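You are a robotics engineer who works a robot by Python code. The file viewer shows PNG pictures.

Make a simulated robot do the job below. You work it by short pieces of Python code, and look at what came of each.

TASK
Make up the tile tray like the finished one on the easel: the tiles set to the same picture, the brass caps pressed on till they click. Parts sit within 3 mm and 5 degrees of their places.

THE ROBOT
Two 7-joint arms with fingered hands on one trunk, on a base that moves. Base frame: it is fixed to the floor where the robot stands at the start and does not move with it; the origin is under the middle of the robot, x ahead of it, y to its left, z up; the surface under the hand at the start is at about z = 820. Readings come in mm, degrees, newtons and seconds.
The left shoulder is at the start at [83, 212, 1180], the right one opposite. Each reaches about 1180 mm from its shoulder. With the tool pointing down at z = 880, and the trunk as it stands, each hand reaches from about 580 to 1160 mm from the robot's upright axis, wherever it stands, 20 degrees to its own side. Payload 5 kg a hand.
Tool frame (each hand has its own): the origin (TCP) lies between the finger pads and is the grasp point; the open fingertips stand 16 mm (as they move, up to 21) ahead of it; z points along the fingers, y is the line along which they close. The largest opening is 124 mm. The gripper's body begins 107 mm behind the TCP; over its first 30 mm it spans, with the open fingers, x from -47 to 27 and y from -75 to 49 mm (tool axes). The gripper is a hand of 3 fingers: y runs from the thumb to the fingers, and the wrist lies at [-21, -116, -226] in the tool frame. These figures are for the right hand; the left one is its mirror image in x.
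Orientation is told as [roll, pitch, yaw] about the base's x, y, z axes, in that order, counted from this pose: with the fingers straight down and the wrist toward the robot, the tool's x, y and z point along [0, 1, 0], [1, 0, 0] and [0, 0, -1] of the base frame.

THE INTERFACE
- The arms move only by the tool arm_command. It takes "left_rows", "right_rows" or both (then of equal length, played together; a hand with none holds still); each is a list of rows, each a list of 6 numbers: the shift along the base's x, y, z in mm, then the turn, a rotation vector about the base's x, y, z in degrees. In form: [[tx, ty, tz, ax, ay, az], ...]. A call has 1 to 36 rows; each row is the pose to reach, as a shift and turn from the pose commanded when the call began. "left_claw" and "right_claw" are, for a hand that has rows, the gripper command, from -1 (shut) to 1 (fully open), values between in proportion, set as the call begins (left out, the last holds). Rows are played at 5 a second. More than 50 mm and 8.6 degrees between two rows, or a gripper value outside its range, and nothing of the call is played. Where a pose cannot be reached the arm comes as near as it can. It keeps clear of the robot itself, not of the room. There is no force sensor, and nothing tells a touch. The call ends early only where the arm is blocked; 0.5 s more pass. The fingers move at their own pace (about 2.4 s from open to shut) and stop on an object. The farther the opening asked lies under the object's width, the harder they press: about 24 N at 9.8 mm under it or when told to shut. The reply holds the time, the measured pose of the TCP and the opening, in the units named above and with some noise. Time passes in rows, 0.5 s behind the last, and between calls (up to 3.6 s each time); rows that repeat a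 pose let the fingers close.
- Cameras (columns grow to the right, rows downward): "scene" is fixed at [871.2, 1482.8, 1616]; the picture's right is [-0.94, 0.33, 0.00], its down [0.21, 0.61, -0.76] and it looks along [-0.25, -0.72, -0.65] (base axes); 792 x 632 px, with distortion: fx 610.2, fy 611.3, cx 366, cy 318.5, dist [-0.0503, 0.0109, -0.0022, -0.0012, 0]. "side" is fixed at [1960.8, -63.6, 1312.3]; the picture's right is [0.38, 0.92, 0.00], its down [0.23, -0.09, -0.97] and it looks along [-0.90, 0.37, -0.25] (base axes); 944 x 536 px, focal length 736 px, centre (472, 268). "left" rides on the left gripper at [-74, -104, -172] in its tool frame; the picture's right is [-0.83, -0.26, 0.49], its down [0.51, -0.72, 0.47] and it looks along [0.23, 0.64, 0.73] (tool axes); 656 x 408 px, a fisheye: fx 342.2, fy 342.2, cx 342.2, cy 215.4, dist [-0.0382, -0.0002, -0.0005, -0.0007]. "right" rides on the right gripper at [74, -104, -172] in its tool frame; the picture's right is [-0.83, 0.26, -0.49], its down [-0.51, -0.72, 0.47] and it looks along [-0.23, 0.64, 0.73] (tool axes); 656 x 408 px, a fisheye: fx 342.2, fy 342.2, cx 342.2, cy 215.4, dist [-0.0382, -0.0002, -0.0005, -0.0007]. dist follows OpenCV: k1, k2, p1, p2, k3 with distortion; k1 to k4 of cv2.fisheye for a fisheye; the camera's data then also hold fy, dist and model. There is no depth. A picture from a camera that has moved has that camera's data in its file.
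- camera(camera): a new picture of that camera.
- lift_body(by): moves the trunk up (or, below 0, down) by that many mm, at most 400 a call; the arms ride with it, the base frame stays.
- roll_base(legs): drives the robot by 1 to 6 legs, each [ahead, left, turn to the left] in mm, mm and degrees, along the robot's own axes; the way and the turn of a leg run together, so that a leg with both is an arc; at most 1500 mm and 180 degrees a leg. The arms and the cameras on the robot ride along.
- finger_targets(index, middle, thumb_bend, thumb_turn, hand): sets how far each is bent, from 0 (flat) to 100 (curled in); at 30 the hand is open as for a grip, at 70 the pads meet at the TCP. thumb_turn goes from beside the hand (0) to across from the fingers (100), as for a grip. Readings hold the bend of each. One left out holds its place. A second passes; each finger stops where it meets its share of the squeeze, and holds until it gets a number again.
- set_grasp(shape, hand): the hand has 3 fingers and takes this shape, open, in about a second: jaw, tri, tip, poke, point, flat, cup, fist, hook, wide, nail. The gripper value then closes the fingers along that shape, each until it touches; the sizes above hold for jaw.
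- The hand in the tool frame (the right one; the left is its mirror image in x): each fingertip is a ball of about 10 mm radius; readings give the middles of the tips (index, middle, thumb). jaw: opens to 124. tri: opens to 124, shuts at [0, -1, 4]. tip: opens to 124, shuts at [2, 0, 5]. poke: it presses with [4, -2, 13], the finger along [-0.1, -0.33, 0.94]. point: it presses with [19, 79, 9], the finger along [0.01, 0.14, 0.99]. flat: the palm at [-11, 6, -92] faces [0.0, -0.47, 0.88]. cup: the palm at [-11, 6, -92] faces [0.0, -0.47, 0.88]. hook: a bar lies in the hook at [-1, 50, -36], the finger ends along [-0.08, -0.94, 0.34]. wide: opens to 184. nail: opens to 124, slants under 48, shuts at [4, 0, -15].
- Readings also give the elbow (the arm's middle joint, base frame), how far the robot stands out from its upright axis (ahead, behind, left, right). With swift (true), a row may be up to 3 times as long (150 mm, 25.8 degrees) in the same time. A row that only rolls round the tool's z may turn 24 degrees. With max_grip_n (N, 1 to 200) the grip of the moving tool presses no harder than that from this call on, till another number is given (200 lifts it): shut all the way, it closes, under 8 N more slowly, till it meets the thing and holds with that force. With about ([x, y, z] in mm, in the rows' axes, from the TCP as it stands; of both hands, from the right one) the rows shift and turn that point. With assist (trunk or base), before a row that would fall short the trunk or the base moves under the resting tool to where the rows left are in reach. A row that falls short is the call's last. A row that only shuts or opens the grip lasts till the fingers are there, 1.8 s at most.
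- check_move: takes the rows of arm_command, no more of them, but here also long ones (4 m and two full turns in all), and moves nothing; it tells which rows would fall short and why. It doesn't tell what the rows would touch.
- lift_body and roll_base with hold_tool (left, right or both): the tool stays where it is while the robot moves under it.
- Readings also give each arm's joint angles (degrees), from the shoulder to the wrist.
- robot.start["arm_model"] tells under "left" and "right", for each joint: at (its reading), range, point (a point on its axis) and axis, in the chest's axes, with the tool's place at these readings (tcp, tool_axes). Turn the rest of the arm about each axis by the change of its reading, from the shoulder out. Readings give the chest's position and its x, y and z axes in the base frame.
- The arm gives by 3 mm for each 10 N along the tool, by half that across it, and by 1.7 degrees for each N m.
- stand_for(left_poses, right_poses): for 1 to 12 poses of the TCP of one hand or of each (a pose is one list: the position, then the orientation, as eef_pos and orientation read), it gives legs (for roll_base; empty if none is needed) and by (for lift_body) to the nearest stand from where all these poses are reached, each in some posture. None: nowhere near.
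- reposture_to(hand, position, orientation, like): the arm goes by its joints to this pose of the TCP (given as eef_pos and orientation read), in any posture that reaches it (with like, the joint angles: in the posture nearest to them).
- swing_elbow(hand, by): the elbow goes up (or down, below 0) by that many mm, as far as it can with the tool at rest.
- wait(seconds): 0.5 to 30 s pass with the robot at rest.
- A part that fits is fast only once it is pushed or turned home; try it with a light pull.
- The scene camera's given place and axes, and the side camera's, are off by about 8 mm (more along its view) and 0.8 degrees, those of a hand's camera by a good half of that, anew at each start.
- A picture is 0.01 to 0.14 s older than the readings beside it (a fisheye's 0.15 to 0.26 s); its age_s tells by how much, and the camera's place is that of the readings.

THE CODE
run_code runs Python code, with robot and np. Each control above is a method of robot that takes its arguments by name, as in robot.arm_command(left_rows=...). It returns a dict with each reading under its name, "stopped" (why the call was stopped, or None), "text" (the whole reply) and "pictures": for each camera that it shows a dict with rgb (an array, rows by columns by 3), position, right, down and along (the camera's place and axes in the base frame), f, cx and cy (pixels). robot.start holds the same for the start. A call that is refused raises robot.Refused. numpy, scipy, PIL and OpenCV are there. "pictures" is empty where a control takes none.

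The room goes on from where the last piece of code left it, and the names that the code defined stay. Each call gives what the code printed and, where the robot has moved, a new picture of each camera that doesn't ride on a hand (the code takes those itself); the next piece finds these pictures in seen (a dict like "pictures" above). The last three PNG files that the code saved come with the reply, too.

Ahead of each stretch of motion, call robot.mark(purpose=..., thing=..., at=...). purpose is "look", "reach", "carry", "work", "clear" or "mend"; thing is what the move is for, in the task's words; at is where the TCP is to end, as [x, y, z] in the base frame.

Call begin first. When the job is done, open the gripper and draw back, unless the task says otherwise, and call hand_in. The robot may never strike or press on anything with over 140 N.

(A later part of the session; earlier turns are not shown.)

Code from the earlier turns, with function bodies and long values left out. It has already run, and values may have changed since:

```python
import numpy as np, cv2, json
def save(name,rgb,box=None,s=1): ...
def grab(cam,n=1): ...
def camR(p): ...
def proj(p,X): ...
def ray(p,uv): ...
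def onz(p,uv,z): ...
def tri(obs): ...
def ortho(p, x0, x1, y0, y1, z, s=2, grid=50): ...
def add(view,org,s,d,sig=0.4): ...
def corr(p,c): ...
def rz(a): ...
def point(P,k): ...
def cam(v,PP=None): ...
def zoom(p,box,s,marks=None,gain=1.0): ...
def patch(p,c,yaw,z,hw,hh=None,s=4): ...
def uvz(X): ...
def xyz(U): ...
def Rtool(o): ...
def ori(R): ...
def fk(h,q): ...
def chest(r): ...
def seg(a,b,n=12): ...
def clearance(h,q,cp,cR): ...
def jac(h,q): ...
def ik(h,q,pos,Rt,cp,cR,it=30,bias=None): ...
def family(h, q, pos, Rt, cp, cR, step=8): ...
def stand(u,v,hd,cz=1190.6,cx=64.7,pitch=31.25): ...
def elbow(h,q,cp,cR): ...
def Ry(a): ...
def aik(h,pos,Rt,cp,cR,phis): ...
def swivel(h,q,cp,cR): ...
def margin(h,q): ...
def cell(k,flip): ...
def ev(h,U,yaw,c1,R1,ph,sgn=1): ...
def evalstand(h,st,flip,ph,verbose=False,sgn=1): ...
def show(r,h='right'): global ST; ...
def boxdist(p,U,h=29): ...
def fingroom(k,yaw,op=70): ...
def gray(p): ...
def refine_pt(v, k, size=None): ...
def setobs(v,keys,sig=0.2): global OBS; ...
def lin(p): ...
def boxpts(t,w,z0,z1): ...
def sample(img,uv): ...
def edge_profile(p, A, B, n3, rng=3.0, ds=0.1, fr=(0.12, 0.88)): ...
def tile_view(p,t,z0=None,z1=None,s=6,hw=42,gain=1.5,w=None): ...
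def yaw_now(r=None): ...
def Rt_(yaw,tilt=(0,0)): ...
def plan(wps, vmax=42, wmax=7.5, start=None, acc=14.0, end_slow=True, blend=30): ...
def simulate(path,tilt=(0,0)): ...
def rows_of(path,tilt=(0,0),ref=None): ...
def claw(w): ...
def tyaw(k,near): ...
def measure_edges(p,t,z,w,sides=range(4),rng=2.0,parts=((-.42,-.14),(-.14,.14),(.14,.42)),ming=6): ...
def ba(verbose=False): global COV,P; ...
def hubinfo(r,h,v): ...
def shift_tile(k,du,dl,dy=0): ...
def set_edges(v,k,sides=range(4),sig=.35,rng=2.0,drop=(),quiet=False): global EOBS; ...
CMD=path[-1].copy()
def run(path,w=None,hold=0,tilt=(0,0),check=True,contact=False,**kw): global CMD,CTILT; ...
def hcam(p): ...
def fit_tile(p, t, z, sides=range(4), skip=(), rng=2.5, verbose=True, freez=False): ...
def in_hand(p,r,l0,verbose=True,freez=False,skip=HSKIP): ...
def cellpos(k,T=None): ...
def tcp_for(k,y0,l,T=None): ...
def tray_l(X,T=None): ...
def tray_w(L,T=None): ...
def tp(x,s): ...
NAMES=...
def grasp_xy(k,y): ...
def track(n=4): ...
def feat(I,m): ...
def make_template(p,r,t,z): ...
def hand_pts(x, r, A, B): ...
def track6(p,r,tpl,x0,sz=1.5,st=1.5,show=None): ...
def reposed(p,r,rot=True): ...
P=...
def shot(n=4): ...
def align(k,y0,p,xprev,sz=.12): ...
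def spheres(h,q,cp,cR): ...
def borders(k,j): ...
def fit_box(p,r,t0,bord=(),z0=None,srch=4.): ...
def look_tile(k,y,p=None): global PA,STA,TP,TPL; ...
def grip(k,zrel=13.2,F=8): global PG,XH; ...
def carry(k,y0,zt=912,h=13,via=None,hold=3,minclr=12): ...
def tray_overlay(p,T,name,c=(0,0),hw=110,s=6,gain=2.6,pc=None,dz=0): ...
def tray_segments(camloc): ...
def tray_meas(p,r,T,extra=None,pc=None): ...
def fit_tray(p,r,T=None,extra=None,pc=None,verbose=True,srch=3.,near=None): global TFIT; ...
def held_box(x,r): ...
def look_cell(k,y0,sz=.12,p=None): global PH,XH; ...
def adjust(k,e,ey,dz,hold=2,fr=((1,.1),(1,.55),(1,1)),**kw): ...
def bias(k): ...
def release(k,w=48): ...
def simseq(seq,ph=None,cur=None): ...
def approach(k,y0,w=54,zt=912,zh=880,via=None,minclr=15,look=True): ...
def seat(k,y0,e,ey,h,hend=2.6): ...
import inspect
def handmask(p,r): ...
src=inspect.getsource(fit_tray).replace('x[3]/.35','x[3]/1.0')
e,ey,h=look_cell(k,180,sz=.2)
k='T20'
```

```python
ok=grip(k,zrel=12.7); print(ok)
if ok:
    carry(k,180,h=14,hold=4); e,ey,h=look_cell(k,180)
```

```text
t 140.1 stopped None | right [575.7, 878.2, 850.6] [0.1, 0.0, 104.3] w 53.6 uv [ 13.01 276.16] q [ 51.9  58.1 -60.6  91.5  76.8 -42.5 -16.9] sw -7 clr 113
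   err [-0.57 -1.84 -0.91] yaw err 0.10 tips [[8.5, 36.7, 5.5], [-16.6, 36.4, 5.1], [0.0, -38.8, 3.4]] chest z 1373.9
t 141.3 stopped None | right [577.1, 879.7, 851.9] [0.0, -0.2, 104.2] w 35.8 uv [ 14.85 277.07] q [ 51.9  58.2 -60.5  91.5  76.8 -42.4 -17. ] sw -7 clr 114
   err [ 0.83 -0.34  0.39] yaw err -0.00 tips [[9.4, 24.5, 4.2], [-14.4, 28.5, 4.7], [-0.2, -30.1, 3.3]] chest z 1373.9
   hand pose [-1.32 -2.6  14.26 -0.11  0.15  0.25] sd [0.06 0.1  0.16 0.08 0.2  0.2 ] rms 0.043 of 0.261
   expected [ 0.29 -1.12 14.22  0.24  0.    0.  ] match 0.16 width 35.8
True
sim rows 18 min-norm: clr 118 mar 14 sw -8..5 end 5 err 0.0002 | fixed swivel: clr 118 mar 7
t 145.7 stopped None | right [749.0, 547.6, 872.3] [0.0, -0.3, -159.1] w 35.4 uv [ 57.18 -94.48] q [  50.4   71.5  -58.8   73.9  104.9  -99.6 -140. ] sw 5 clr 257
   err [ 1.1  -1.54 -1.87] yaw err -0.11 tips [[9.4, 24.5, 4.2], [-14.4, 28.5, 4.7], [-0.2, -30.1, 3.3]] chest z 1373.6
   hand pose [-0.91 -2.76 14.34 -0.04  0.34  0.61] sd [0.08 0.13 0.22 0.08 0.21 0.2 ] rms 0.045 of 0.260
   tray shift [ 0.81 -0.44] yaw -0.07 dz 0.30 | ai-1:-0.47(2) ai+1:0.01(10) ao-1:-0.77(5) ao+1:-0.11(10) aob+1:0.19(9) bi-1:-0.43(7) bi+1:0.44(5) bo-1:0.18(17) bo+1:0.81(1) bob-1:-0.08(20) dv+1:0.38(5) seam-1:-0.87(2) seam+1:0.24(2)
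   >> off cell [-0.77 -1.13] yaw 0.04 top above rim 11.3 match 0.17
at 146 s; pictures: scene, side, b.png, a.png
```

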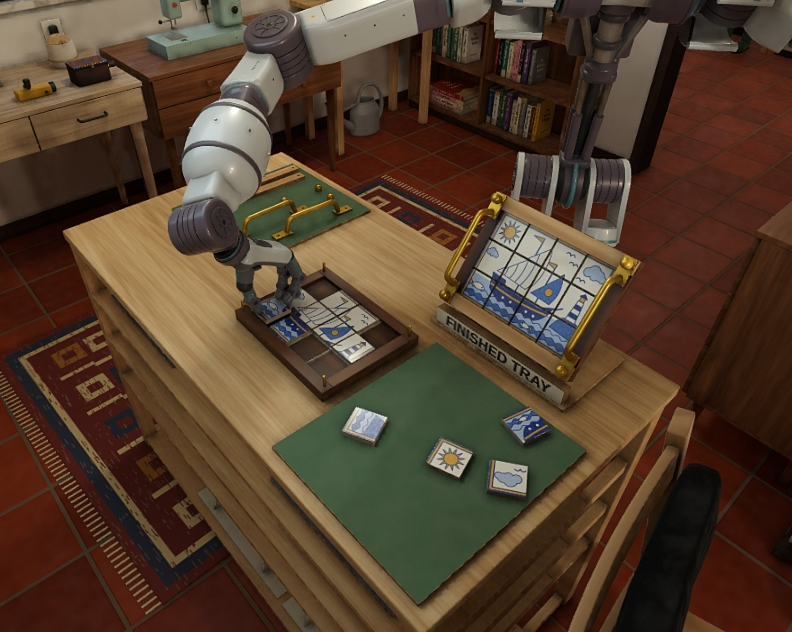

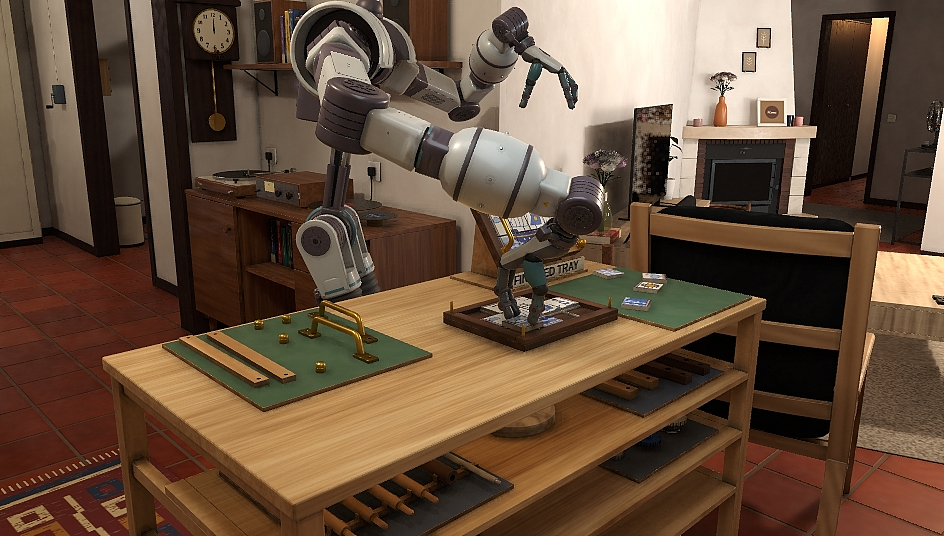

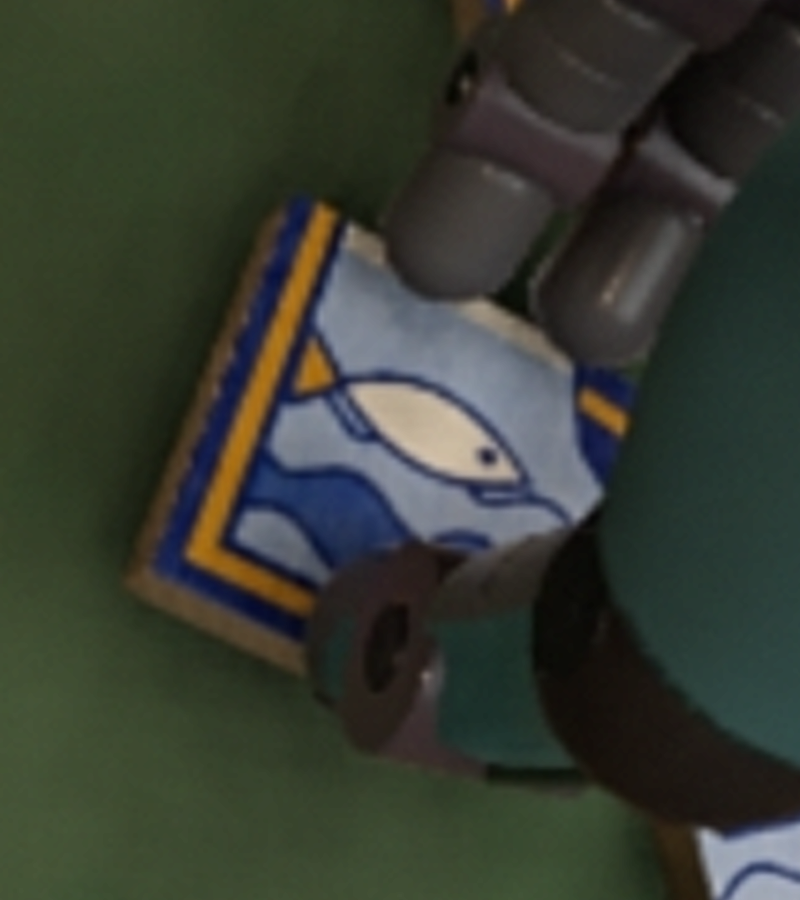

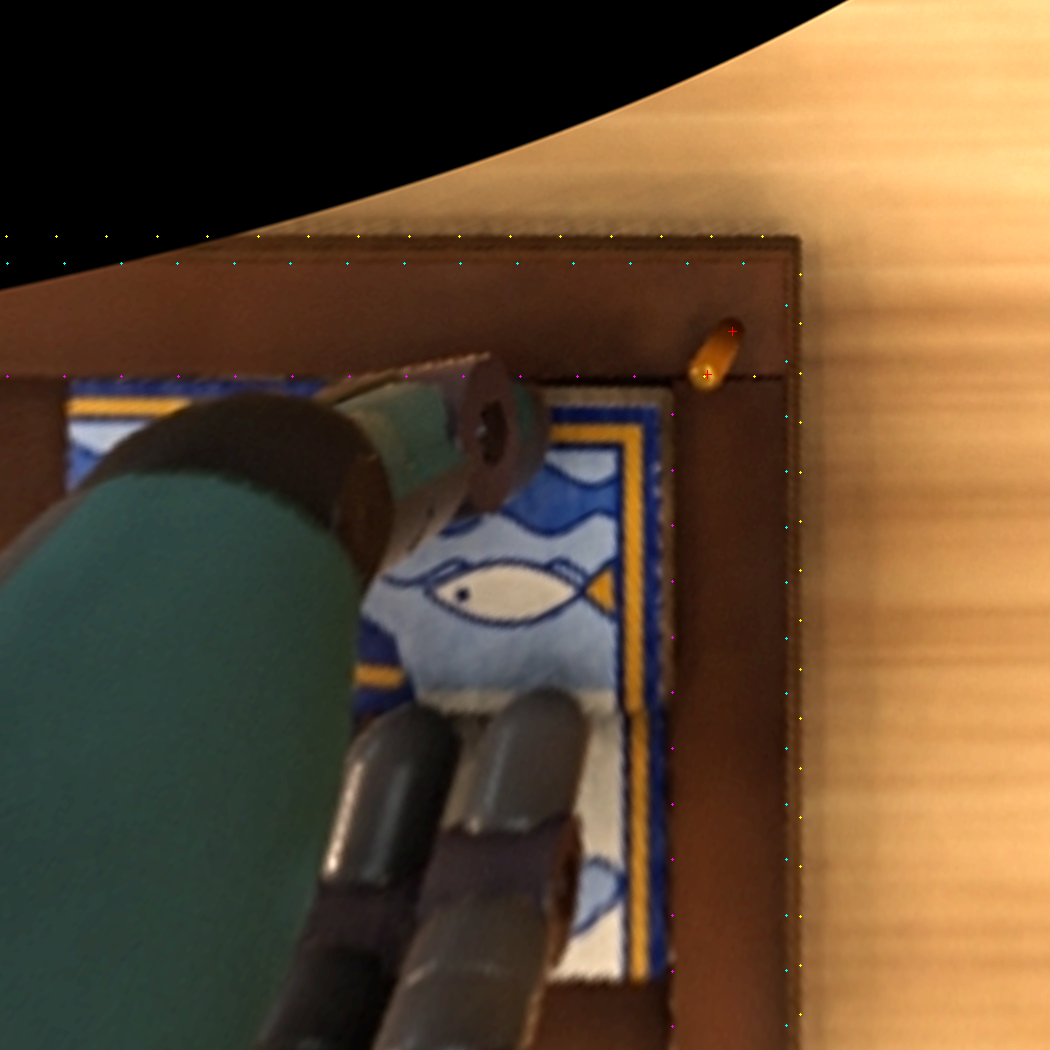

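```python
def seat(k,y0,e,ey,h,hend=2.6):
    b1=bias(k)*3
    adjust(k,e-b1+bias(k),ey,6.5-h,fr=((1,0 if h<12.5 else .15),(1,.45),(1,.85),(1,1))); e,ey,h=look_cell(k,y0)
    if np.abs(e-bias(k)).max()>1.3 and 4.5<h<8.5:
        adjust(k,bias(k)+(e-bias(k))*.65,ey*.8,-.3,fr=((1,0),(1,1))); e,ey,h=look_cell(k,y0)
    if np.abs(e-bias(k)).max()<1.3 and 4<h<8.5:
        adjust(k,bias(k)+(e-bias(k))*.7,ey*.8,hend-h-.3,fr=((1,0),(1,.5),(1,1))); e,ey,h=look_cell(k,y0,sz=.2)
    return e,ey,h
e,ey,h=seat(k,180,e,ey,h,hend=2.4)
print(e,ey,h)
```

```text
t 147.0 stopped None | right [746.8, 550.4, 868.4] [0.0, -0.3, -159.1] w 35.4 uv [ 56.12 -91.08] q [  50.3   70.9  -58.8   73.3  104.6  -99.5 -140.1] sw 5 clr 255
   err [-0.54 -0.7  -0.92] yaw err -0.07 tips [[9.4, 24.5, 4.2], [-14.4, 28.5, 4.7], [-0.2, -30.1, 3.3]] chest z 1373.6
   hand pose [-0.92 -2.73 14.39 -0.03  0.33  0.57] sd [0.06 0.09 0.16 0.08 0.2  0.19] rms 0.044 of 0.260
   tray shift [-0.88  0.21] yaw -0.13 dz 0.72 | ai-1:-0.35(3) ai+1:0.02(8) ao-1:-0.63(5) ao+1:-0.10(10) aob+1:0.19(10) bi-1:-0.24(6) bi+1:0.50(4) bo-1:0.06(19) bob-1:-0.06(20) dv+1:0.58(5) seam-1:-1.08(2) seam+1:0.01(1)
   >> off cell [-0.09  1.69] yaw 0.10 top above rim 7.0 match 0.17
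t 147.9 stopped None | right [748.3, 550.0, 868.3] [0.0, -0.3, -159.1] w 35.4 uv [ 57.38 -91.99] q [  50.2   71.   -58.8   73.4  104.6  -99.4 -140.2] sw 5 clr 256
   err [ 0.71 -0.23 -0.72] yaw err 0.01 tips [[9.4, 24.5, 4.2], [-14.4, 28.5, 4.7], [-0.2, -30.1, 3.3]] chest z 1373.6
   hand pose [-0.94 -2.71 14.43 -0.03  0.34  0.54] sd [0.06 0.09 0.14 0.08 0.2  0.19] rms 0.045 of 0.260
   tray shift [1.02 0.1 ] yaw -0.09 dz 1.05 | ai-1:-0.24(2) ai+1:0.03(8) ao-1:-0.59(5) ao+1:-0.07(10) aob+1:0.18(10) bi-1:-0.31(6) bi+1:0.42(4) bo-1:0.11(17) bob-1:-0.06(20) dv+1:0.29(5) seam-1:-0.35(1) seam+1:0.19(2)
   >> off cell [-0.8   0.87] yaw 0.07 top above rim 6.5 match 0.17
t 149.0 stopped None | right [748.1, 549.0, 862.4] [0.0, -0.3, -159.1] w 35.4 uv [ 56.84 -92.85] q [  50.    70.7  -58.8   72.9  104.5  -99.3 -140.5] sw 5 clr 255
   err [-0.03 -1.01 -2.21] yaw err 0.06 tips [[9.4, 24.5, 4.2], [-14.4, 28.5, 4.7], [-0.2, -30.1, 3.3]] chest z 1373.6
   hand pose [-0.98 -2.64 14.52 -0.05  0.29  0.57] sd [0.09 0.15 0.26 0.08 0.21 0.21] rms 0.044 of 0.260
   tray shift [-0.15 -0.05] yaw -0.06 dz -0.17 | ai-1:-0.66(2) ai+1:-0.23(9) ao-1:-0.85(1) ao+1:0.25(8) aob+1:0.10(10) bi-1:-0.39(6) bi+1:-0.13(4) bo-1:0.11(16) bo+1:0.53(3) bob-1:-0.10(20) dv+1:0.12(5) seam-1:-0.75(1) seam+1:-0.11(1)
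   >> off cell [-0.29  0.18] yaw 0.02 top above rim 1.7 match 0.17
[-0.29  0.18] 0.019472568124967893 1.7359820830073431
at 149 s; pictures: scene, side, a.png
```

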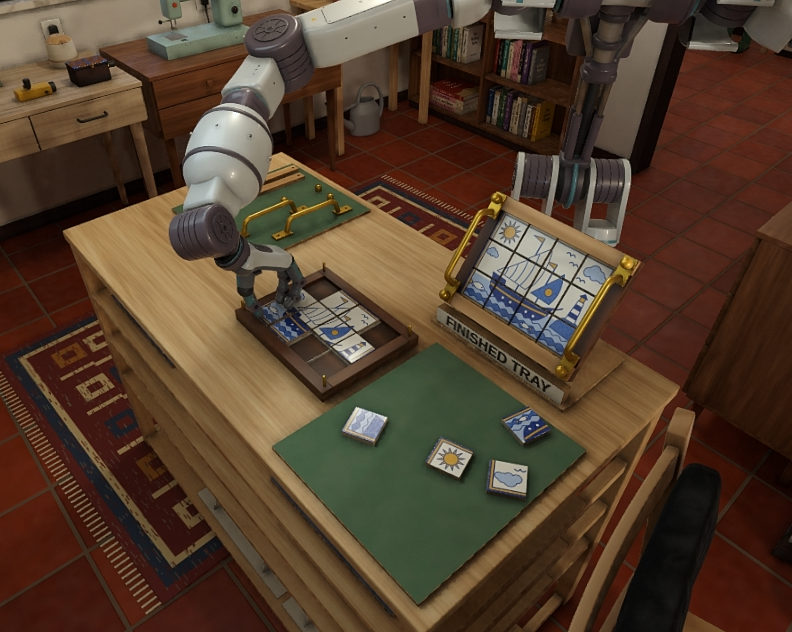

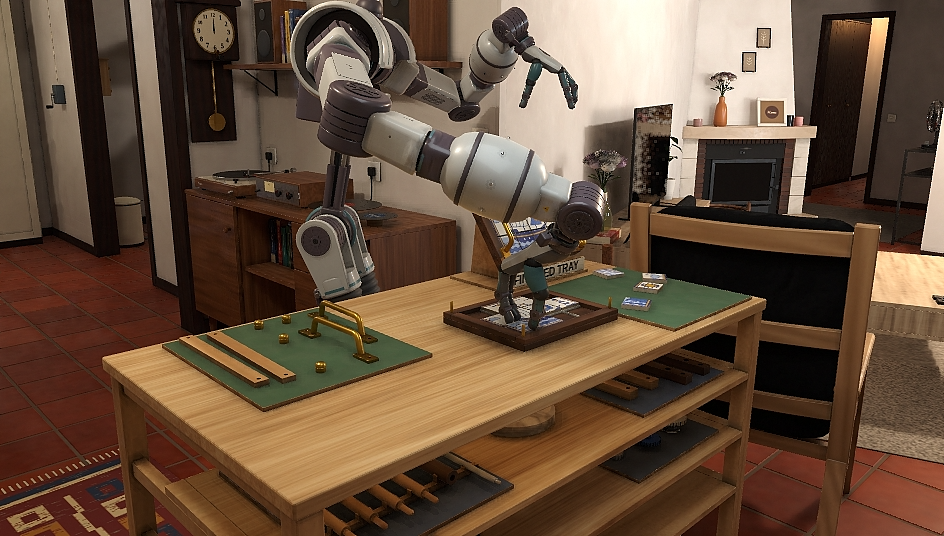

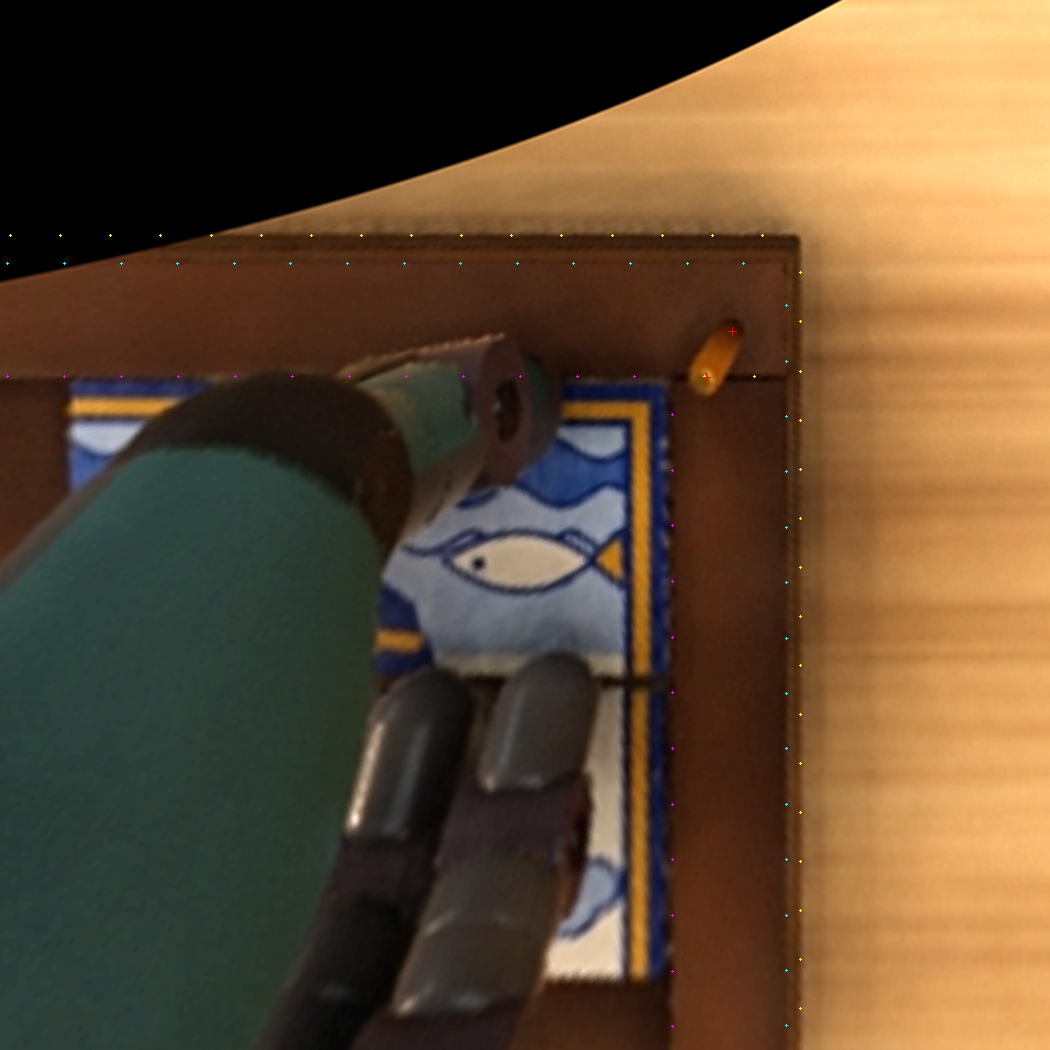

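```python
C=release(k,w=46)
if np.abs(C).max()<2:
    k='T22'; print(NAMES[k],P[k],uvz(np.r_[P[k][:2],0]))
    t,z=approach(k,78)
```

```text
t 150.2 stopped None | right [748.1, 549.1, 862.7] [0.0, -0.3, -159.1] w 45.1 uv [ 56.87 -92.76] q [  50.1   70.7  -58.8   73.   104.5  -99.3 -140.5] sw 5 clr 255
   err [-0.03 -0.91 -1.91] yaw err 0.06 tips [[8.2, 32.0, 5.2], [-15.7, 33.5, 4.3], [0.7, -33.2, 2.9]] chest z 1373.6
   hand pose [-1.39 -2.38 17.87 -0.43  0.23  0.31] sd [0.13 0.21 0.37 0.07 0.21 0.22] rms 0.037 of 0.247
   >> released: off [-0.65  0.78] corner heights [-1.08 -1.32 -1.31 -1.07] match 0.15
bow tile [413.77 961.28  98.59] [-108.7   411.48    0.  ]
sim rows 18 min-norm: clr 46 mar 14 sw -17..5 end -17 err 0.0003 | fixed swivel: clr 46 mar 15
t 154.3 stopped None | right [410.1, 961.0, 881.4] [0.1, -0.1, 98.9] w 53.0 uv [-112.23  412.52] q [ 54.8  46.  -62.6 101.   50.9 -52.6  15.5] sw -18 clr 45
   err [-1.57 -1.88 -0.51] yaw err 0.31 tips [[8.9, 35.4, 4.0], [-14.8, 36.8, 5.3], [-0.3, -37.7, 3.6]] chest z 1373.7
   box 0t:0.10(6) 1t:-0.03(2) 2b:0.22(3) 2g:0.80(2) 2h:0.27(2) 2t:-0.22(2) 3b:-0.05(6) 3t:-0.05(5)
   tile vs estimate [-1.29  0.22  0.04] z 837.7
at 154 s; pictures: scene, side, c.png, a.png
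```

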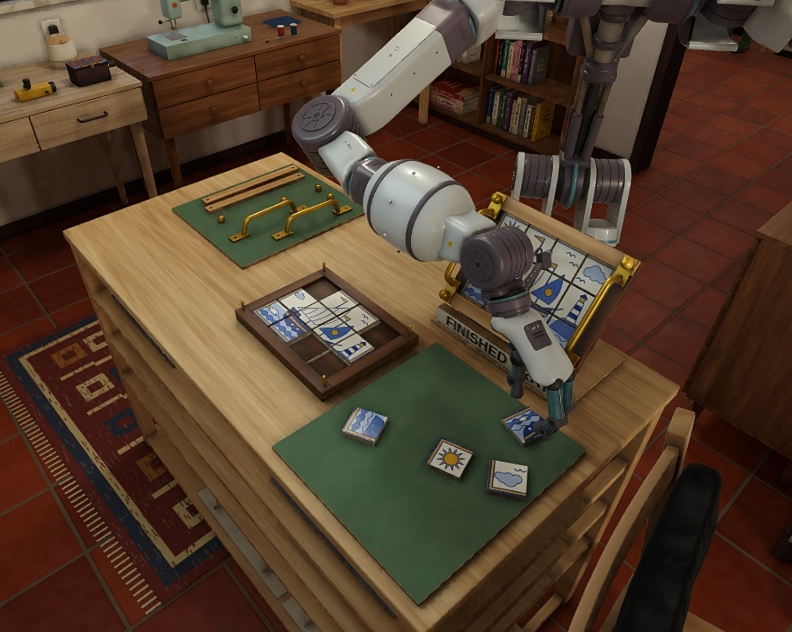

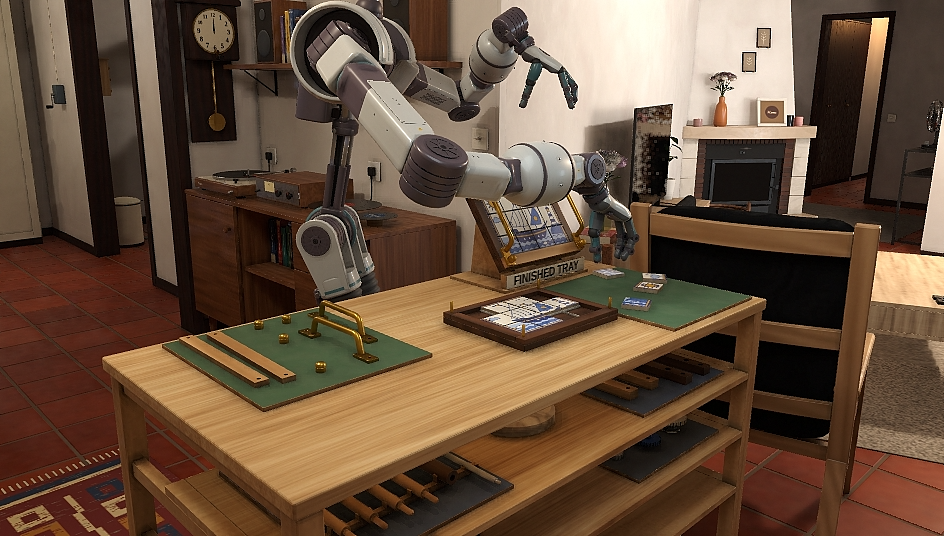

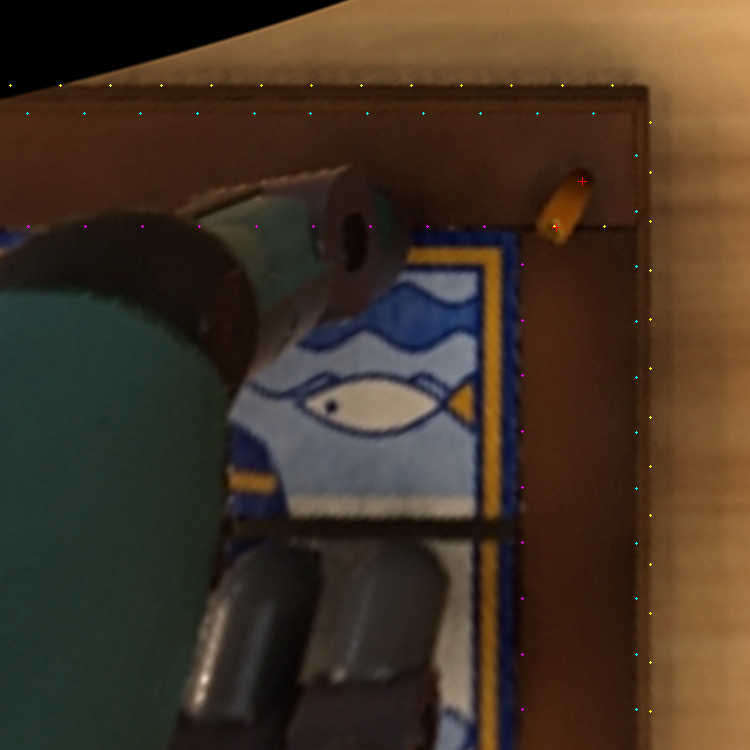

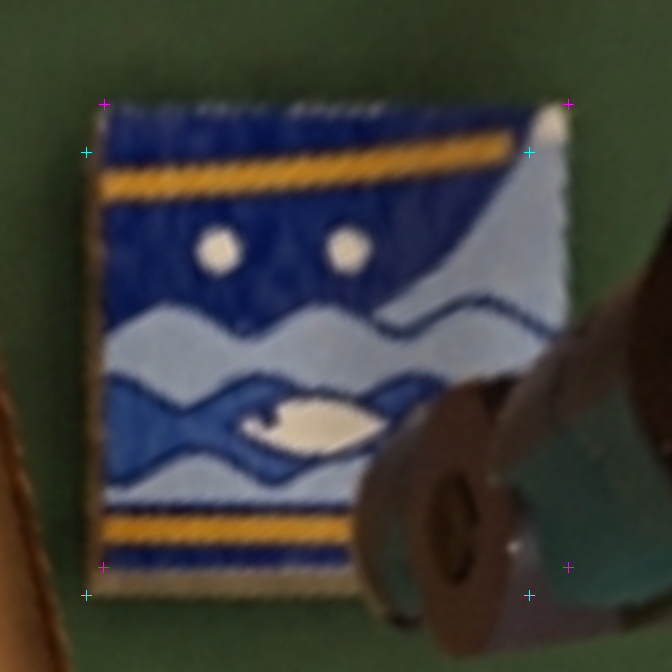

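```python
o=simulate(np.array([CMD+[0,0,-d_,0] for d_ in (10,20,30)]))
assert o[:,0].min()>20
ok=grip(k,zrel=12.6); print(ok)
if ok:
    carry(k,180,h=14.5,hold=4); e,ey,h=look_cell(k,180)
```

```text
sim rows 3 min-norm: clr 38 mar 44 sw -18..-18 end -18 err 0.0000 | fixed swivel: clr 38 mar 44
t 155.6 stopped None | right [411.7, 963.3, 848.5] [0.2, -0.1, 98.4] w 53.4 uv [-109.92  414.1 ] q [ 53.   44.8 -63.1  98.3  49.2 -50.2  15.1] sw -18 clr 36
   err [-0.22 -0.76 -2.32] yaw err 0.08 tips [[8.9, 35.4, 4.0], [-14.8, 36.8, 5.3], [-0.8, -37.0, 2.9]] chest z 1373.7
t 156.9 stopped None | right [412.7, 963.2, 851.4] [0.2, 0.0, 98.4] w 40.1 uv [-109.02  413.65] q [ 53.1  44.8 -63.   98.5  49.3 -50.5  15.2] sw -18 clr 37
   err [ 0.78 -0.86  0.58] yaw err 0.08 tips [[8.7, 25.7, 3.3], [-14.6, 29.0, 3.8], [0.0, -30.9, 2.8]] chest z 1374.9
   hand pose [-1.19 -2.84 13.7   0.13  0.05 -0.15] sd [0.06 0.08 0.14 0.09 0.2  0.14] rms 0.046 of 0.297
   expected [ 0.42 -1.65 13.7   0.23  0.    0.  ] match 0.15 width 40.1
True
sim rows 19 min-norm: clr 41 mar 14 sw -18..-2 end -2 err 0.0002 | fixed swivel: clr 41 mar 4
t 161.7 stopped None | right [705.9, 664.1, 872.0] [0.3, 0.0, -159.1] w 39.4 uv [58.4  29.73] q [  58.6   61.3  -62.5   71.   102.9 -100.8 -131.6] sw -3 clr 185
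   err [ 2.04 -0.36 -1.92] yaw err 0.14 tips [[8.9, 24.9, 4.2], [-14.9, 28.7, 5.0], [-0.2, -29.9, 2.7]] chest z 1373.6
   hand pose [-1.39 -2.96 13.77  0.94  0.19  0.09] sd [0.08 0.11 0.2  0.1  0.23 0.16] rms 0.047 of 0.295
   tray shift [1.02 0.32] yaw -0.01 dz 0.10 | ai-1:-0.09(10) ai+1:-0.63(11) ao-1:-1.00(14) ao+1:0.08(21) aob+1:0.28(21) bi-1:0.08(14) bo-1:0.23(20) bo+1:0.59(3) seam-1:-0.75(2) seam+1:-0.24(4)
   >> off cell [ 0.45 -0.14] yaw 0.96 top above rim 11.8 match 0.16
at 162 s; pictures: scene, side, b.png, a.png
```

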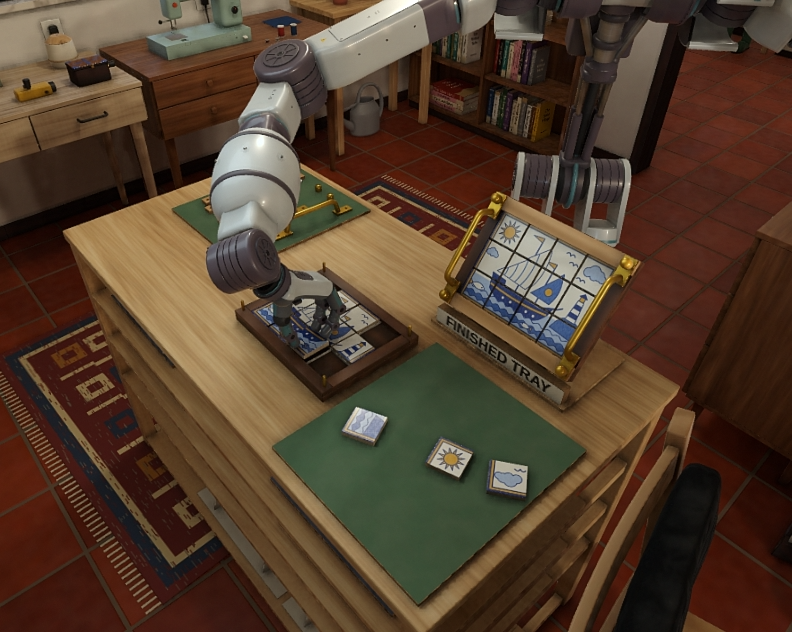

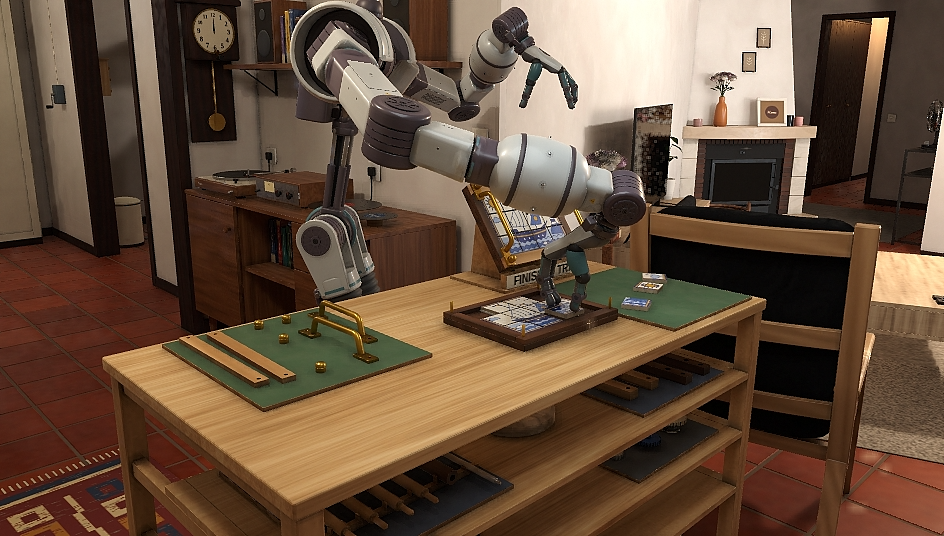

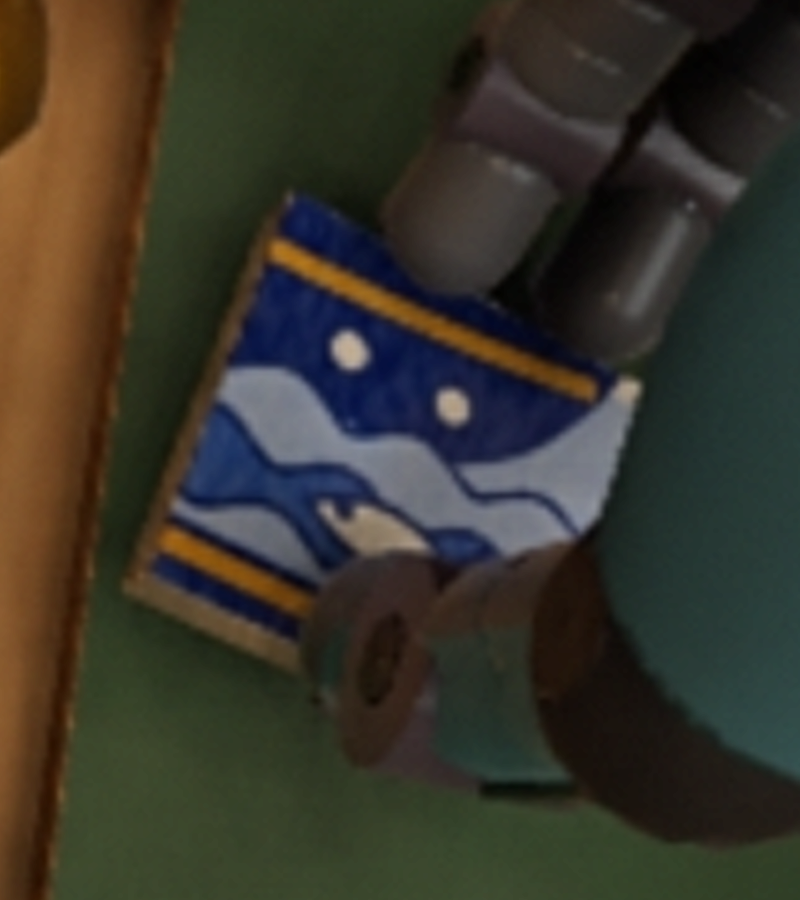

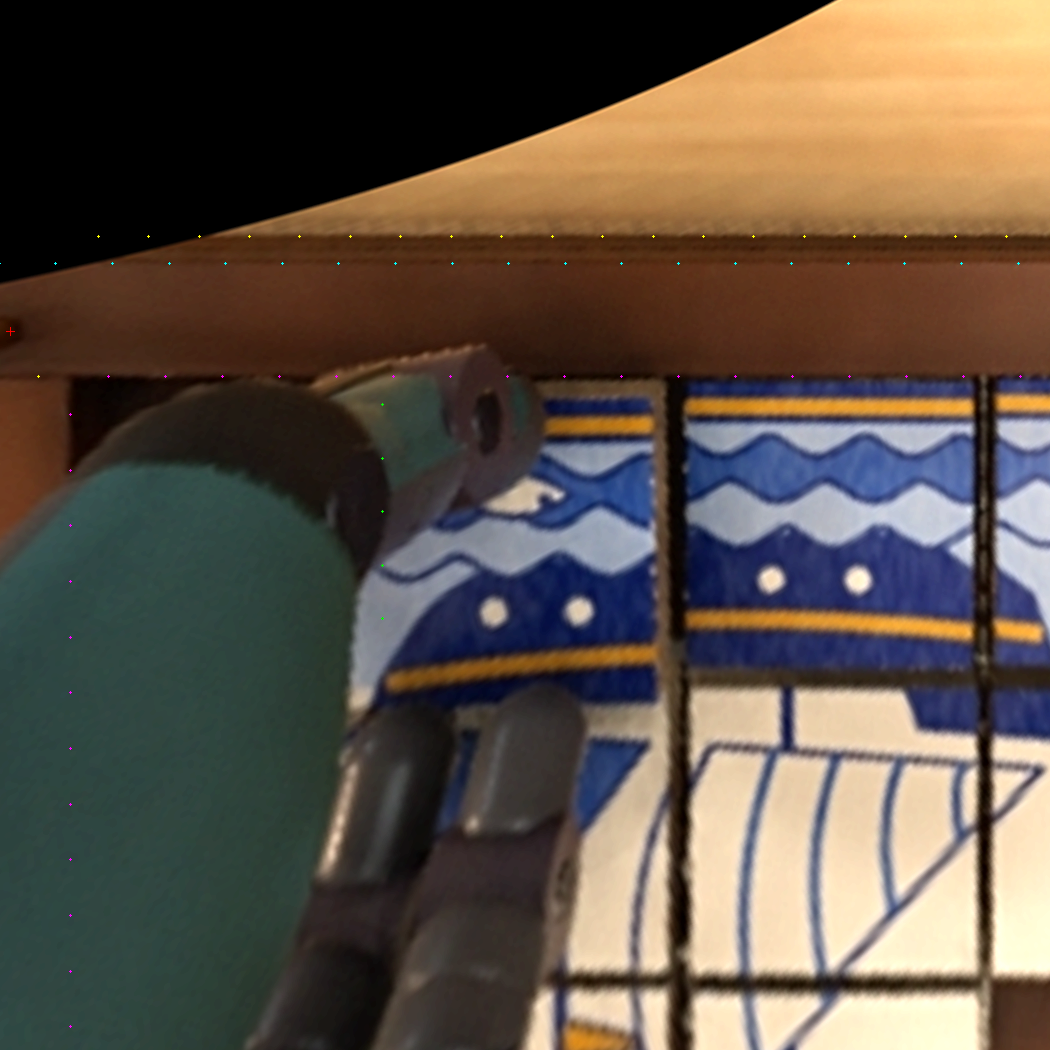

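```python
e,ey,h=seat(k,180,e,ey,h,hend=2.4)
print(e,ey,h)
```

```text
t 163.0 stopped None | right [702.6, 662.7, 866.9] [0.4, -0.2, -160.0] w 39.4 uv [54.82 29.6 ] q [  58.    61.3  -62.3   71.   103.1  -99.9 -130.9] sw -3 clr 183
   err [-0.22 -1.52 -1.7 ] yaw err 0.20 tips [[8.9, 24.9, 4.2], [-14.9, 28.7, 5.0], [-0.2, -29.9, 2.7]] chest z 1373.6
   hand pose [-1.41 -2.95 13.82  0.98  0.33  0.09] sd [0.07 0.09 0.16 0.1  0.23 0.15] rms 0.049 of 0.295
   tray shift [ 0.32 -0.64] yaw 0.05 dz 0.17 | ai-1:0.48(11) ai+1:-0.46(11) ao-1:-0.26(16) ao+1:0.08(20) aob+1:0.29(20) bi-1:0.04(11) bi+1:-0.11(1) bo-1:0.02(20) bo+1:-0.04(2) seam-1:-0.09(1) seam+1:-0.19(4)
   >> off cell [-2.44  0.56] yaw 0.04 top above rim 6.6 match 0.17
t 163.9 stopped None | right [704.8, 664.0, 866.2] [0.4, -0.2, -160.0] w 39.4 uv [57.34 30.03] q [  58.1   61.1  -62.3   70.6  103.  -100.1 -131.2] sw -3 clr 185
   err [ 0.49 -0.39 -2.1 ] yaw err 0.23 tips [[8.9, 24.9, 4.2], [-14.9, 28.7, 5.0], [-0.2, -29.9, 2.7]] chest z 1373.6
   hand pose [-1.42 -2.91 13.87  0.97  0.28  0.06] sd [0.07 0.09 0.16 0.1  0.23 0.15] rms 0.048 of 0.295
   tray shift [0.39 0.21] yaw 0.07 dz -0.24 | ai-1:0.24(13) ai+1:-0.49(9) ao-1:-0.47(15) ao+1:0.12(21) aob+1:0.22(21) bi-1:0.08(13) bi+1:-0.17(1) bo-1:0.14(20) bo+1:0.22(2) seam-1:0.27(1) seam+1:-0.13(4)
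   >> off cell [-0.02  0.14] yaw 0.01 top above rim 6.3 match 0.16
t 165.0 stopped None | right [704.3, 664.2, 862.8] [0.4, -0.2, -160.0] w 39.3 uv [56.95 30.39] q [  57.9   60.9  -62.3   70.3  102.9  -99.9 -131.4] sw -3 clr 184
   err [ 0.08 -0.06 -1.35] yaw err 0.24 tips [[8.9, 24.9, 4.2], [-14.9, 28.7, 5.0], [-0.2, -29.9, 2.7]] chest z 1373.6
   hand pose [-1.48 -2.75 14.07  0.96  0.27 -0.  ] sd [0.14 0.2  0.37 0.1  0.24 0.24] rms 0.048 of 0.295
   tray shift [-0.12  0.64] yaw 0.08 dz 0.78 | ai-1:-0.47(9) ai+1:-0.57(10) ao-1:-0.36(16) ao+1:0.08(22) aob+1:0.29(21) bi-1:0.05(11) bi+1:-0.13(1) bo-1:0.09(20) bo+1:0.26(3) seam-1:-0.02(2) seam+1:-0.01(4)
   >> off cell [-0.06  0.12] yaw -0.01 top above rim 1.6 match 0.16
[-0.06  0.12] -0.012557955188754022 1.6263386443213221
at 165 s; pictures: scene, side, a.png
```

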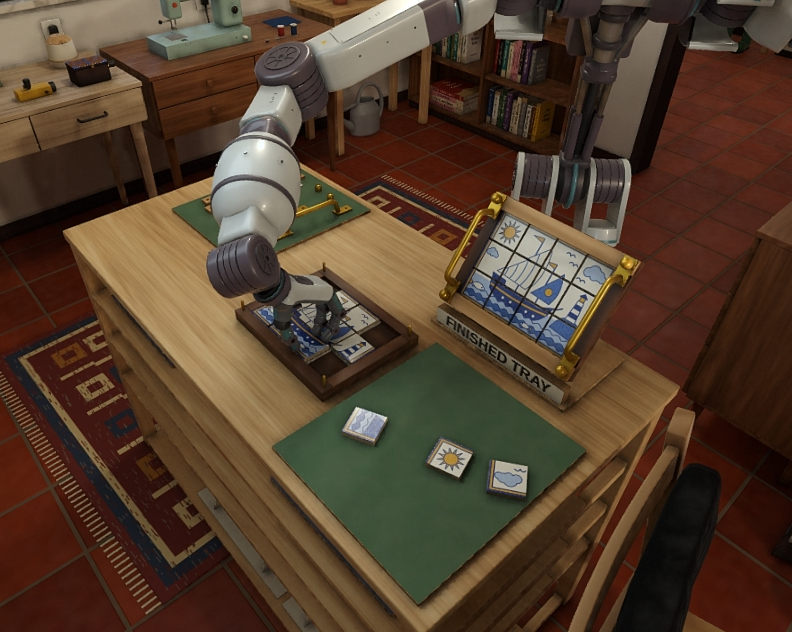

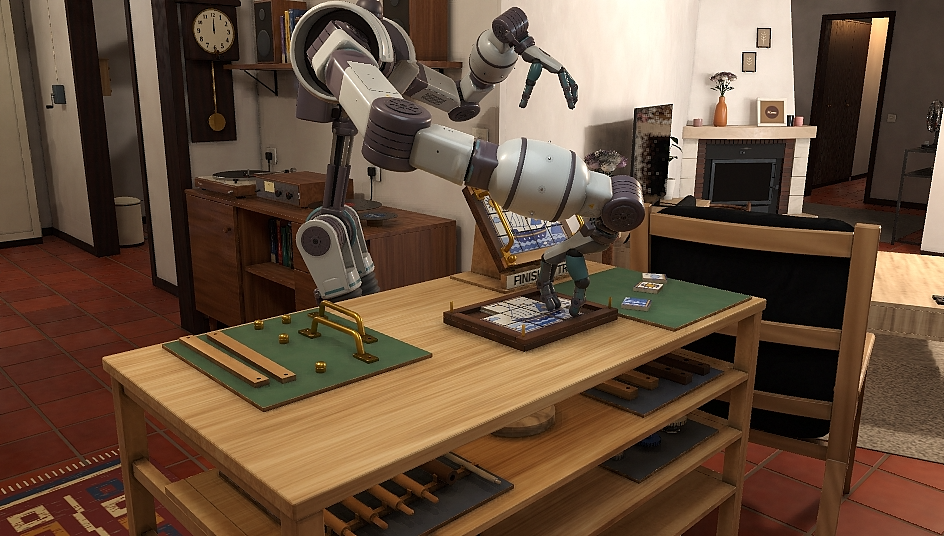

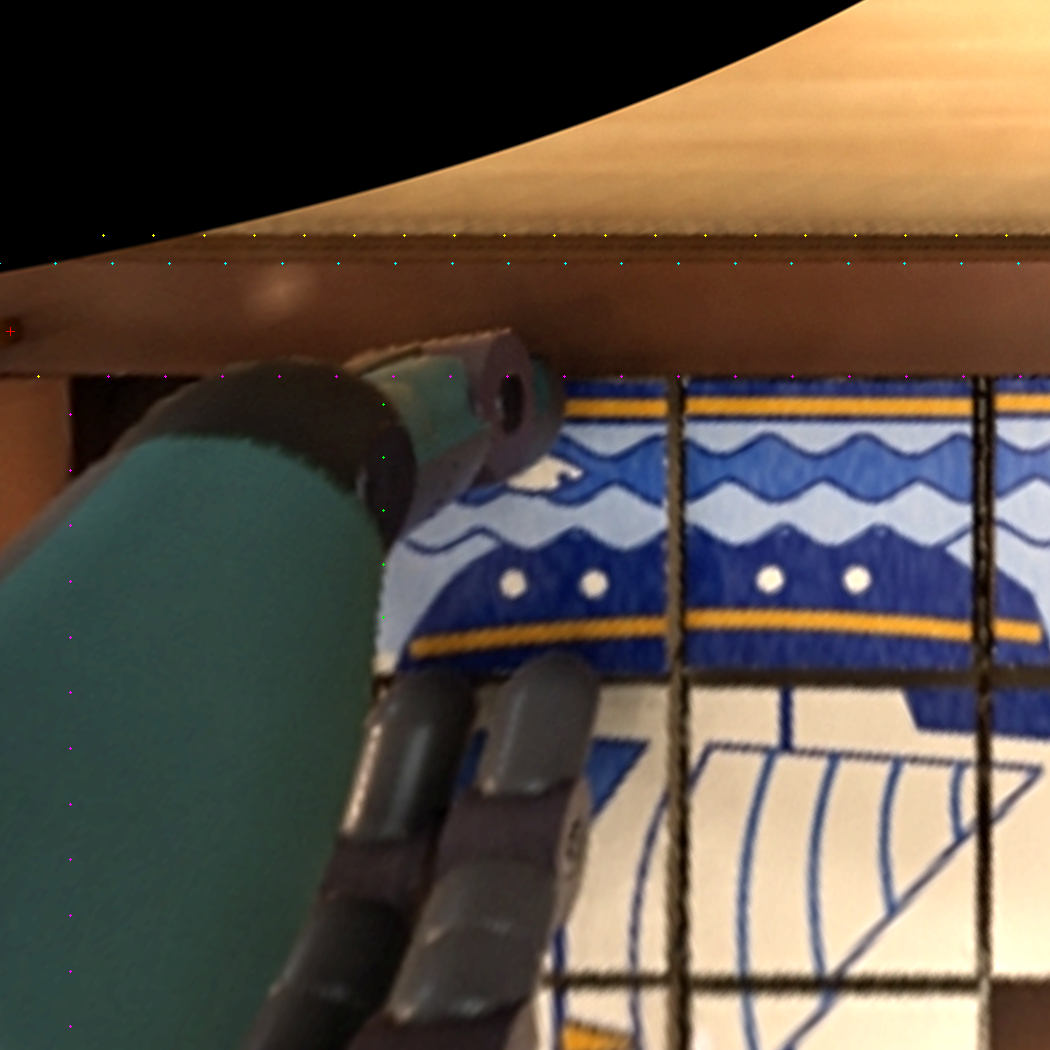

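```python
C=release(k,w=46)
if np.abs(C).max()<2:
    k='T03'; print(NAMES[k],P[k],uvz(np.r_[P[k][:2],0]))
    t,z=approach(k,38)
```

```text
t 165.8 stopped None | right [704.3, 664.2, 862.9] [0.4, -0.1, -160.0] w 45.2 uv [56.95 30.39] q [  57.9   60.9  -62.3   70.3  102.8  -99.9 -131.4] sw -3 clr 185
   err [ 0.08 -0.06 -1.25] yaw err 0.24 tips [[9.0, 32.2, 5.5], [-15.7, 33.5, 4.2], [0.1, -32.8, 3.5]] chest z 1373.6
   hand pose [-2.2  -1.47 17.91 -0.29 -0.08 -0.32] sd [0.17 0.25 0.46 0.09 0.2  0.27] rms 0.054 of 0.298
   >> released: off [-1.22  0.77] corner heights [-1.75 -2.07 -2.5  -2.18] match 0.18
at 166 s; pictures: scene, side, c.png
```

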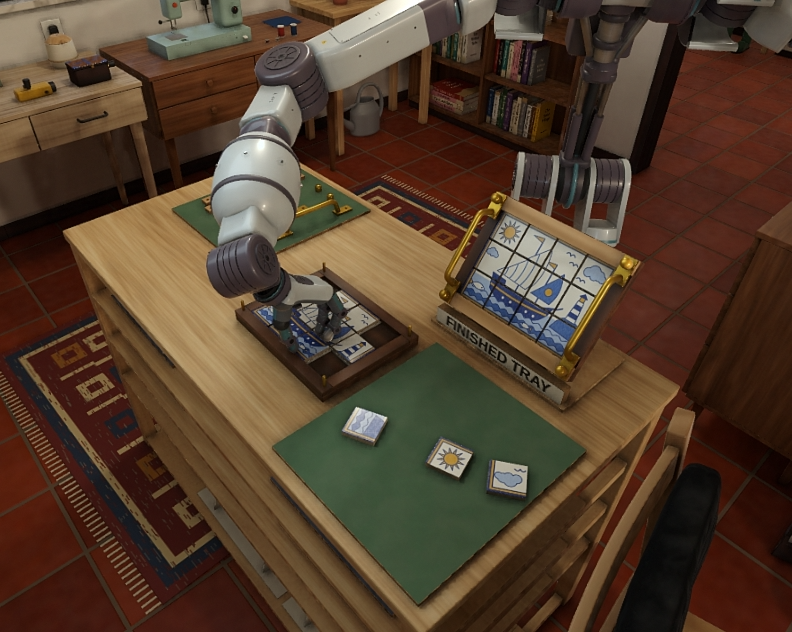

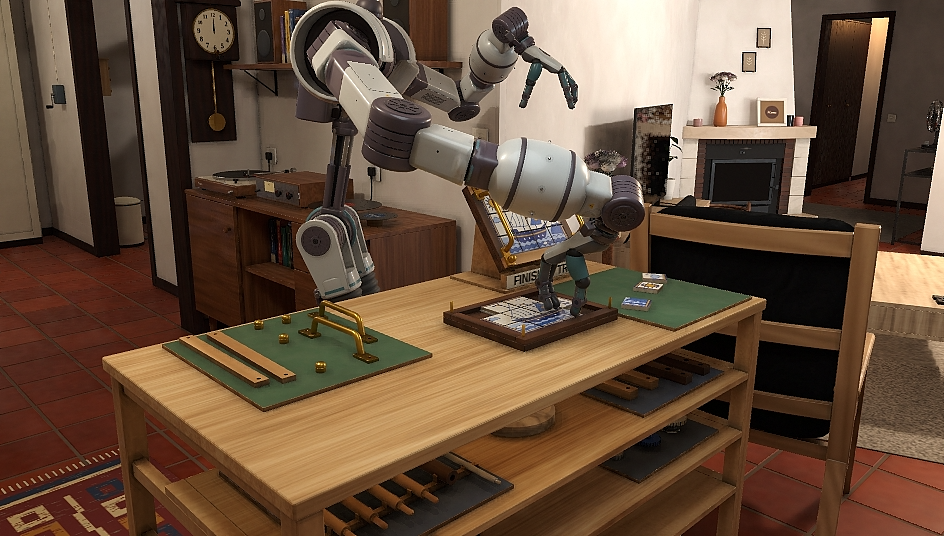

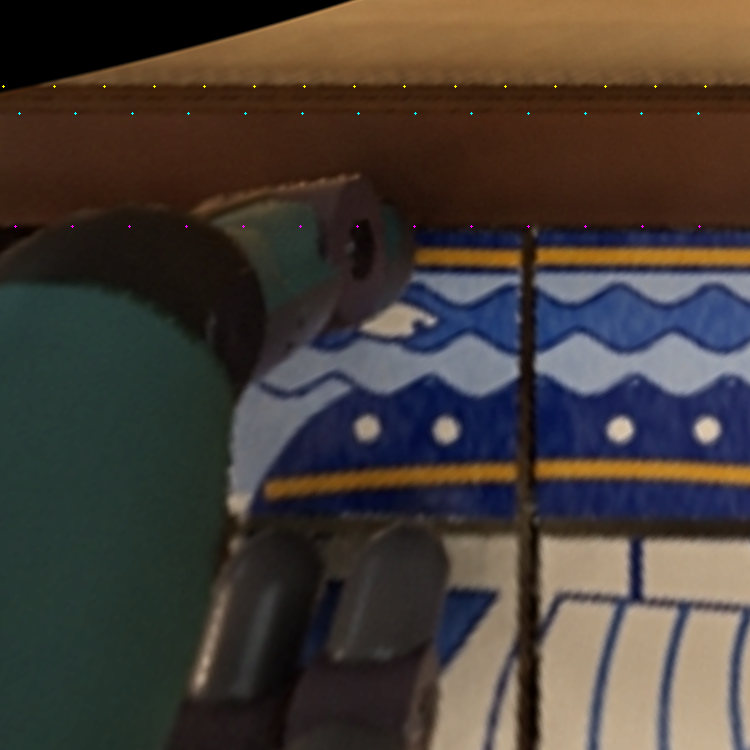

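```python
k='T03'; print(NAMES[k],P[k],uvz(np.r_[P[k][:2],0]))
t,z=approach(k,38)
o=simulate(np.array([CMD+[0,0,-d_,0] for d_ in (10,20,30)]))
```

```text
cloud corner tile [ 494.69 1044.69   56.97] [ -3.37 460.58   0.  ]
sim rows 23 min-norm: clr 80 mar 14 sw -22..-3 end -22 err 0.0002 | fixed swivel: clr 90 mar 14
t 170.9 stopped None | right [495.1, 1046.6, 881.3] [0.3, 0.0, 57.1] w 53.1 uv [ -2.31 462.23] q [ 59.4  36.4 -62.5  87.9  29.1 -67.   56.2] sw -23 clr 78
   err [ 1.61 -0.07  0.05] yaw err 0.13 tips [[8.6, 36.3, 5.3], [-15.5, 37.5, 4.9], [1.0, -37.0, 3.8]] chest z 1373.6
   box 0g:0.57(5) 0h:-0.03(5) 0t:0.05(6) 1g:0.88(1) 1h:0.55(1) 1t:0.69(1) 2b:0.02(3) 2t:0.62(2) 3t:0.08(6)
   tile vs estimate [0.82 0.32 0.37] z 838.1
sim rows 3 min-norm: clr 64 mar 48 sw -23..-23 end -23 err 0.0003 | fixed swivel: clr 63 mar 48
at 171 s; pictures: scene, side, a.png
```

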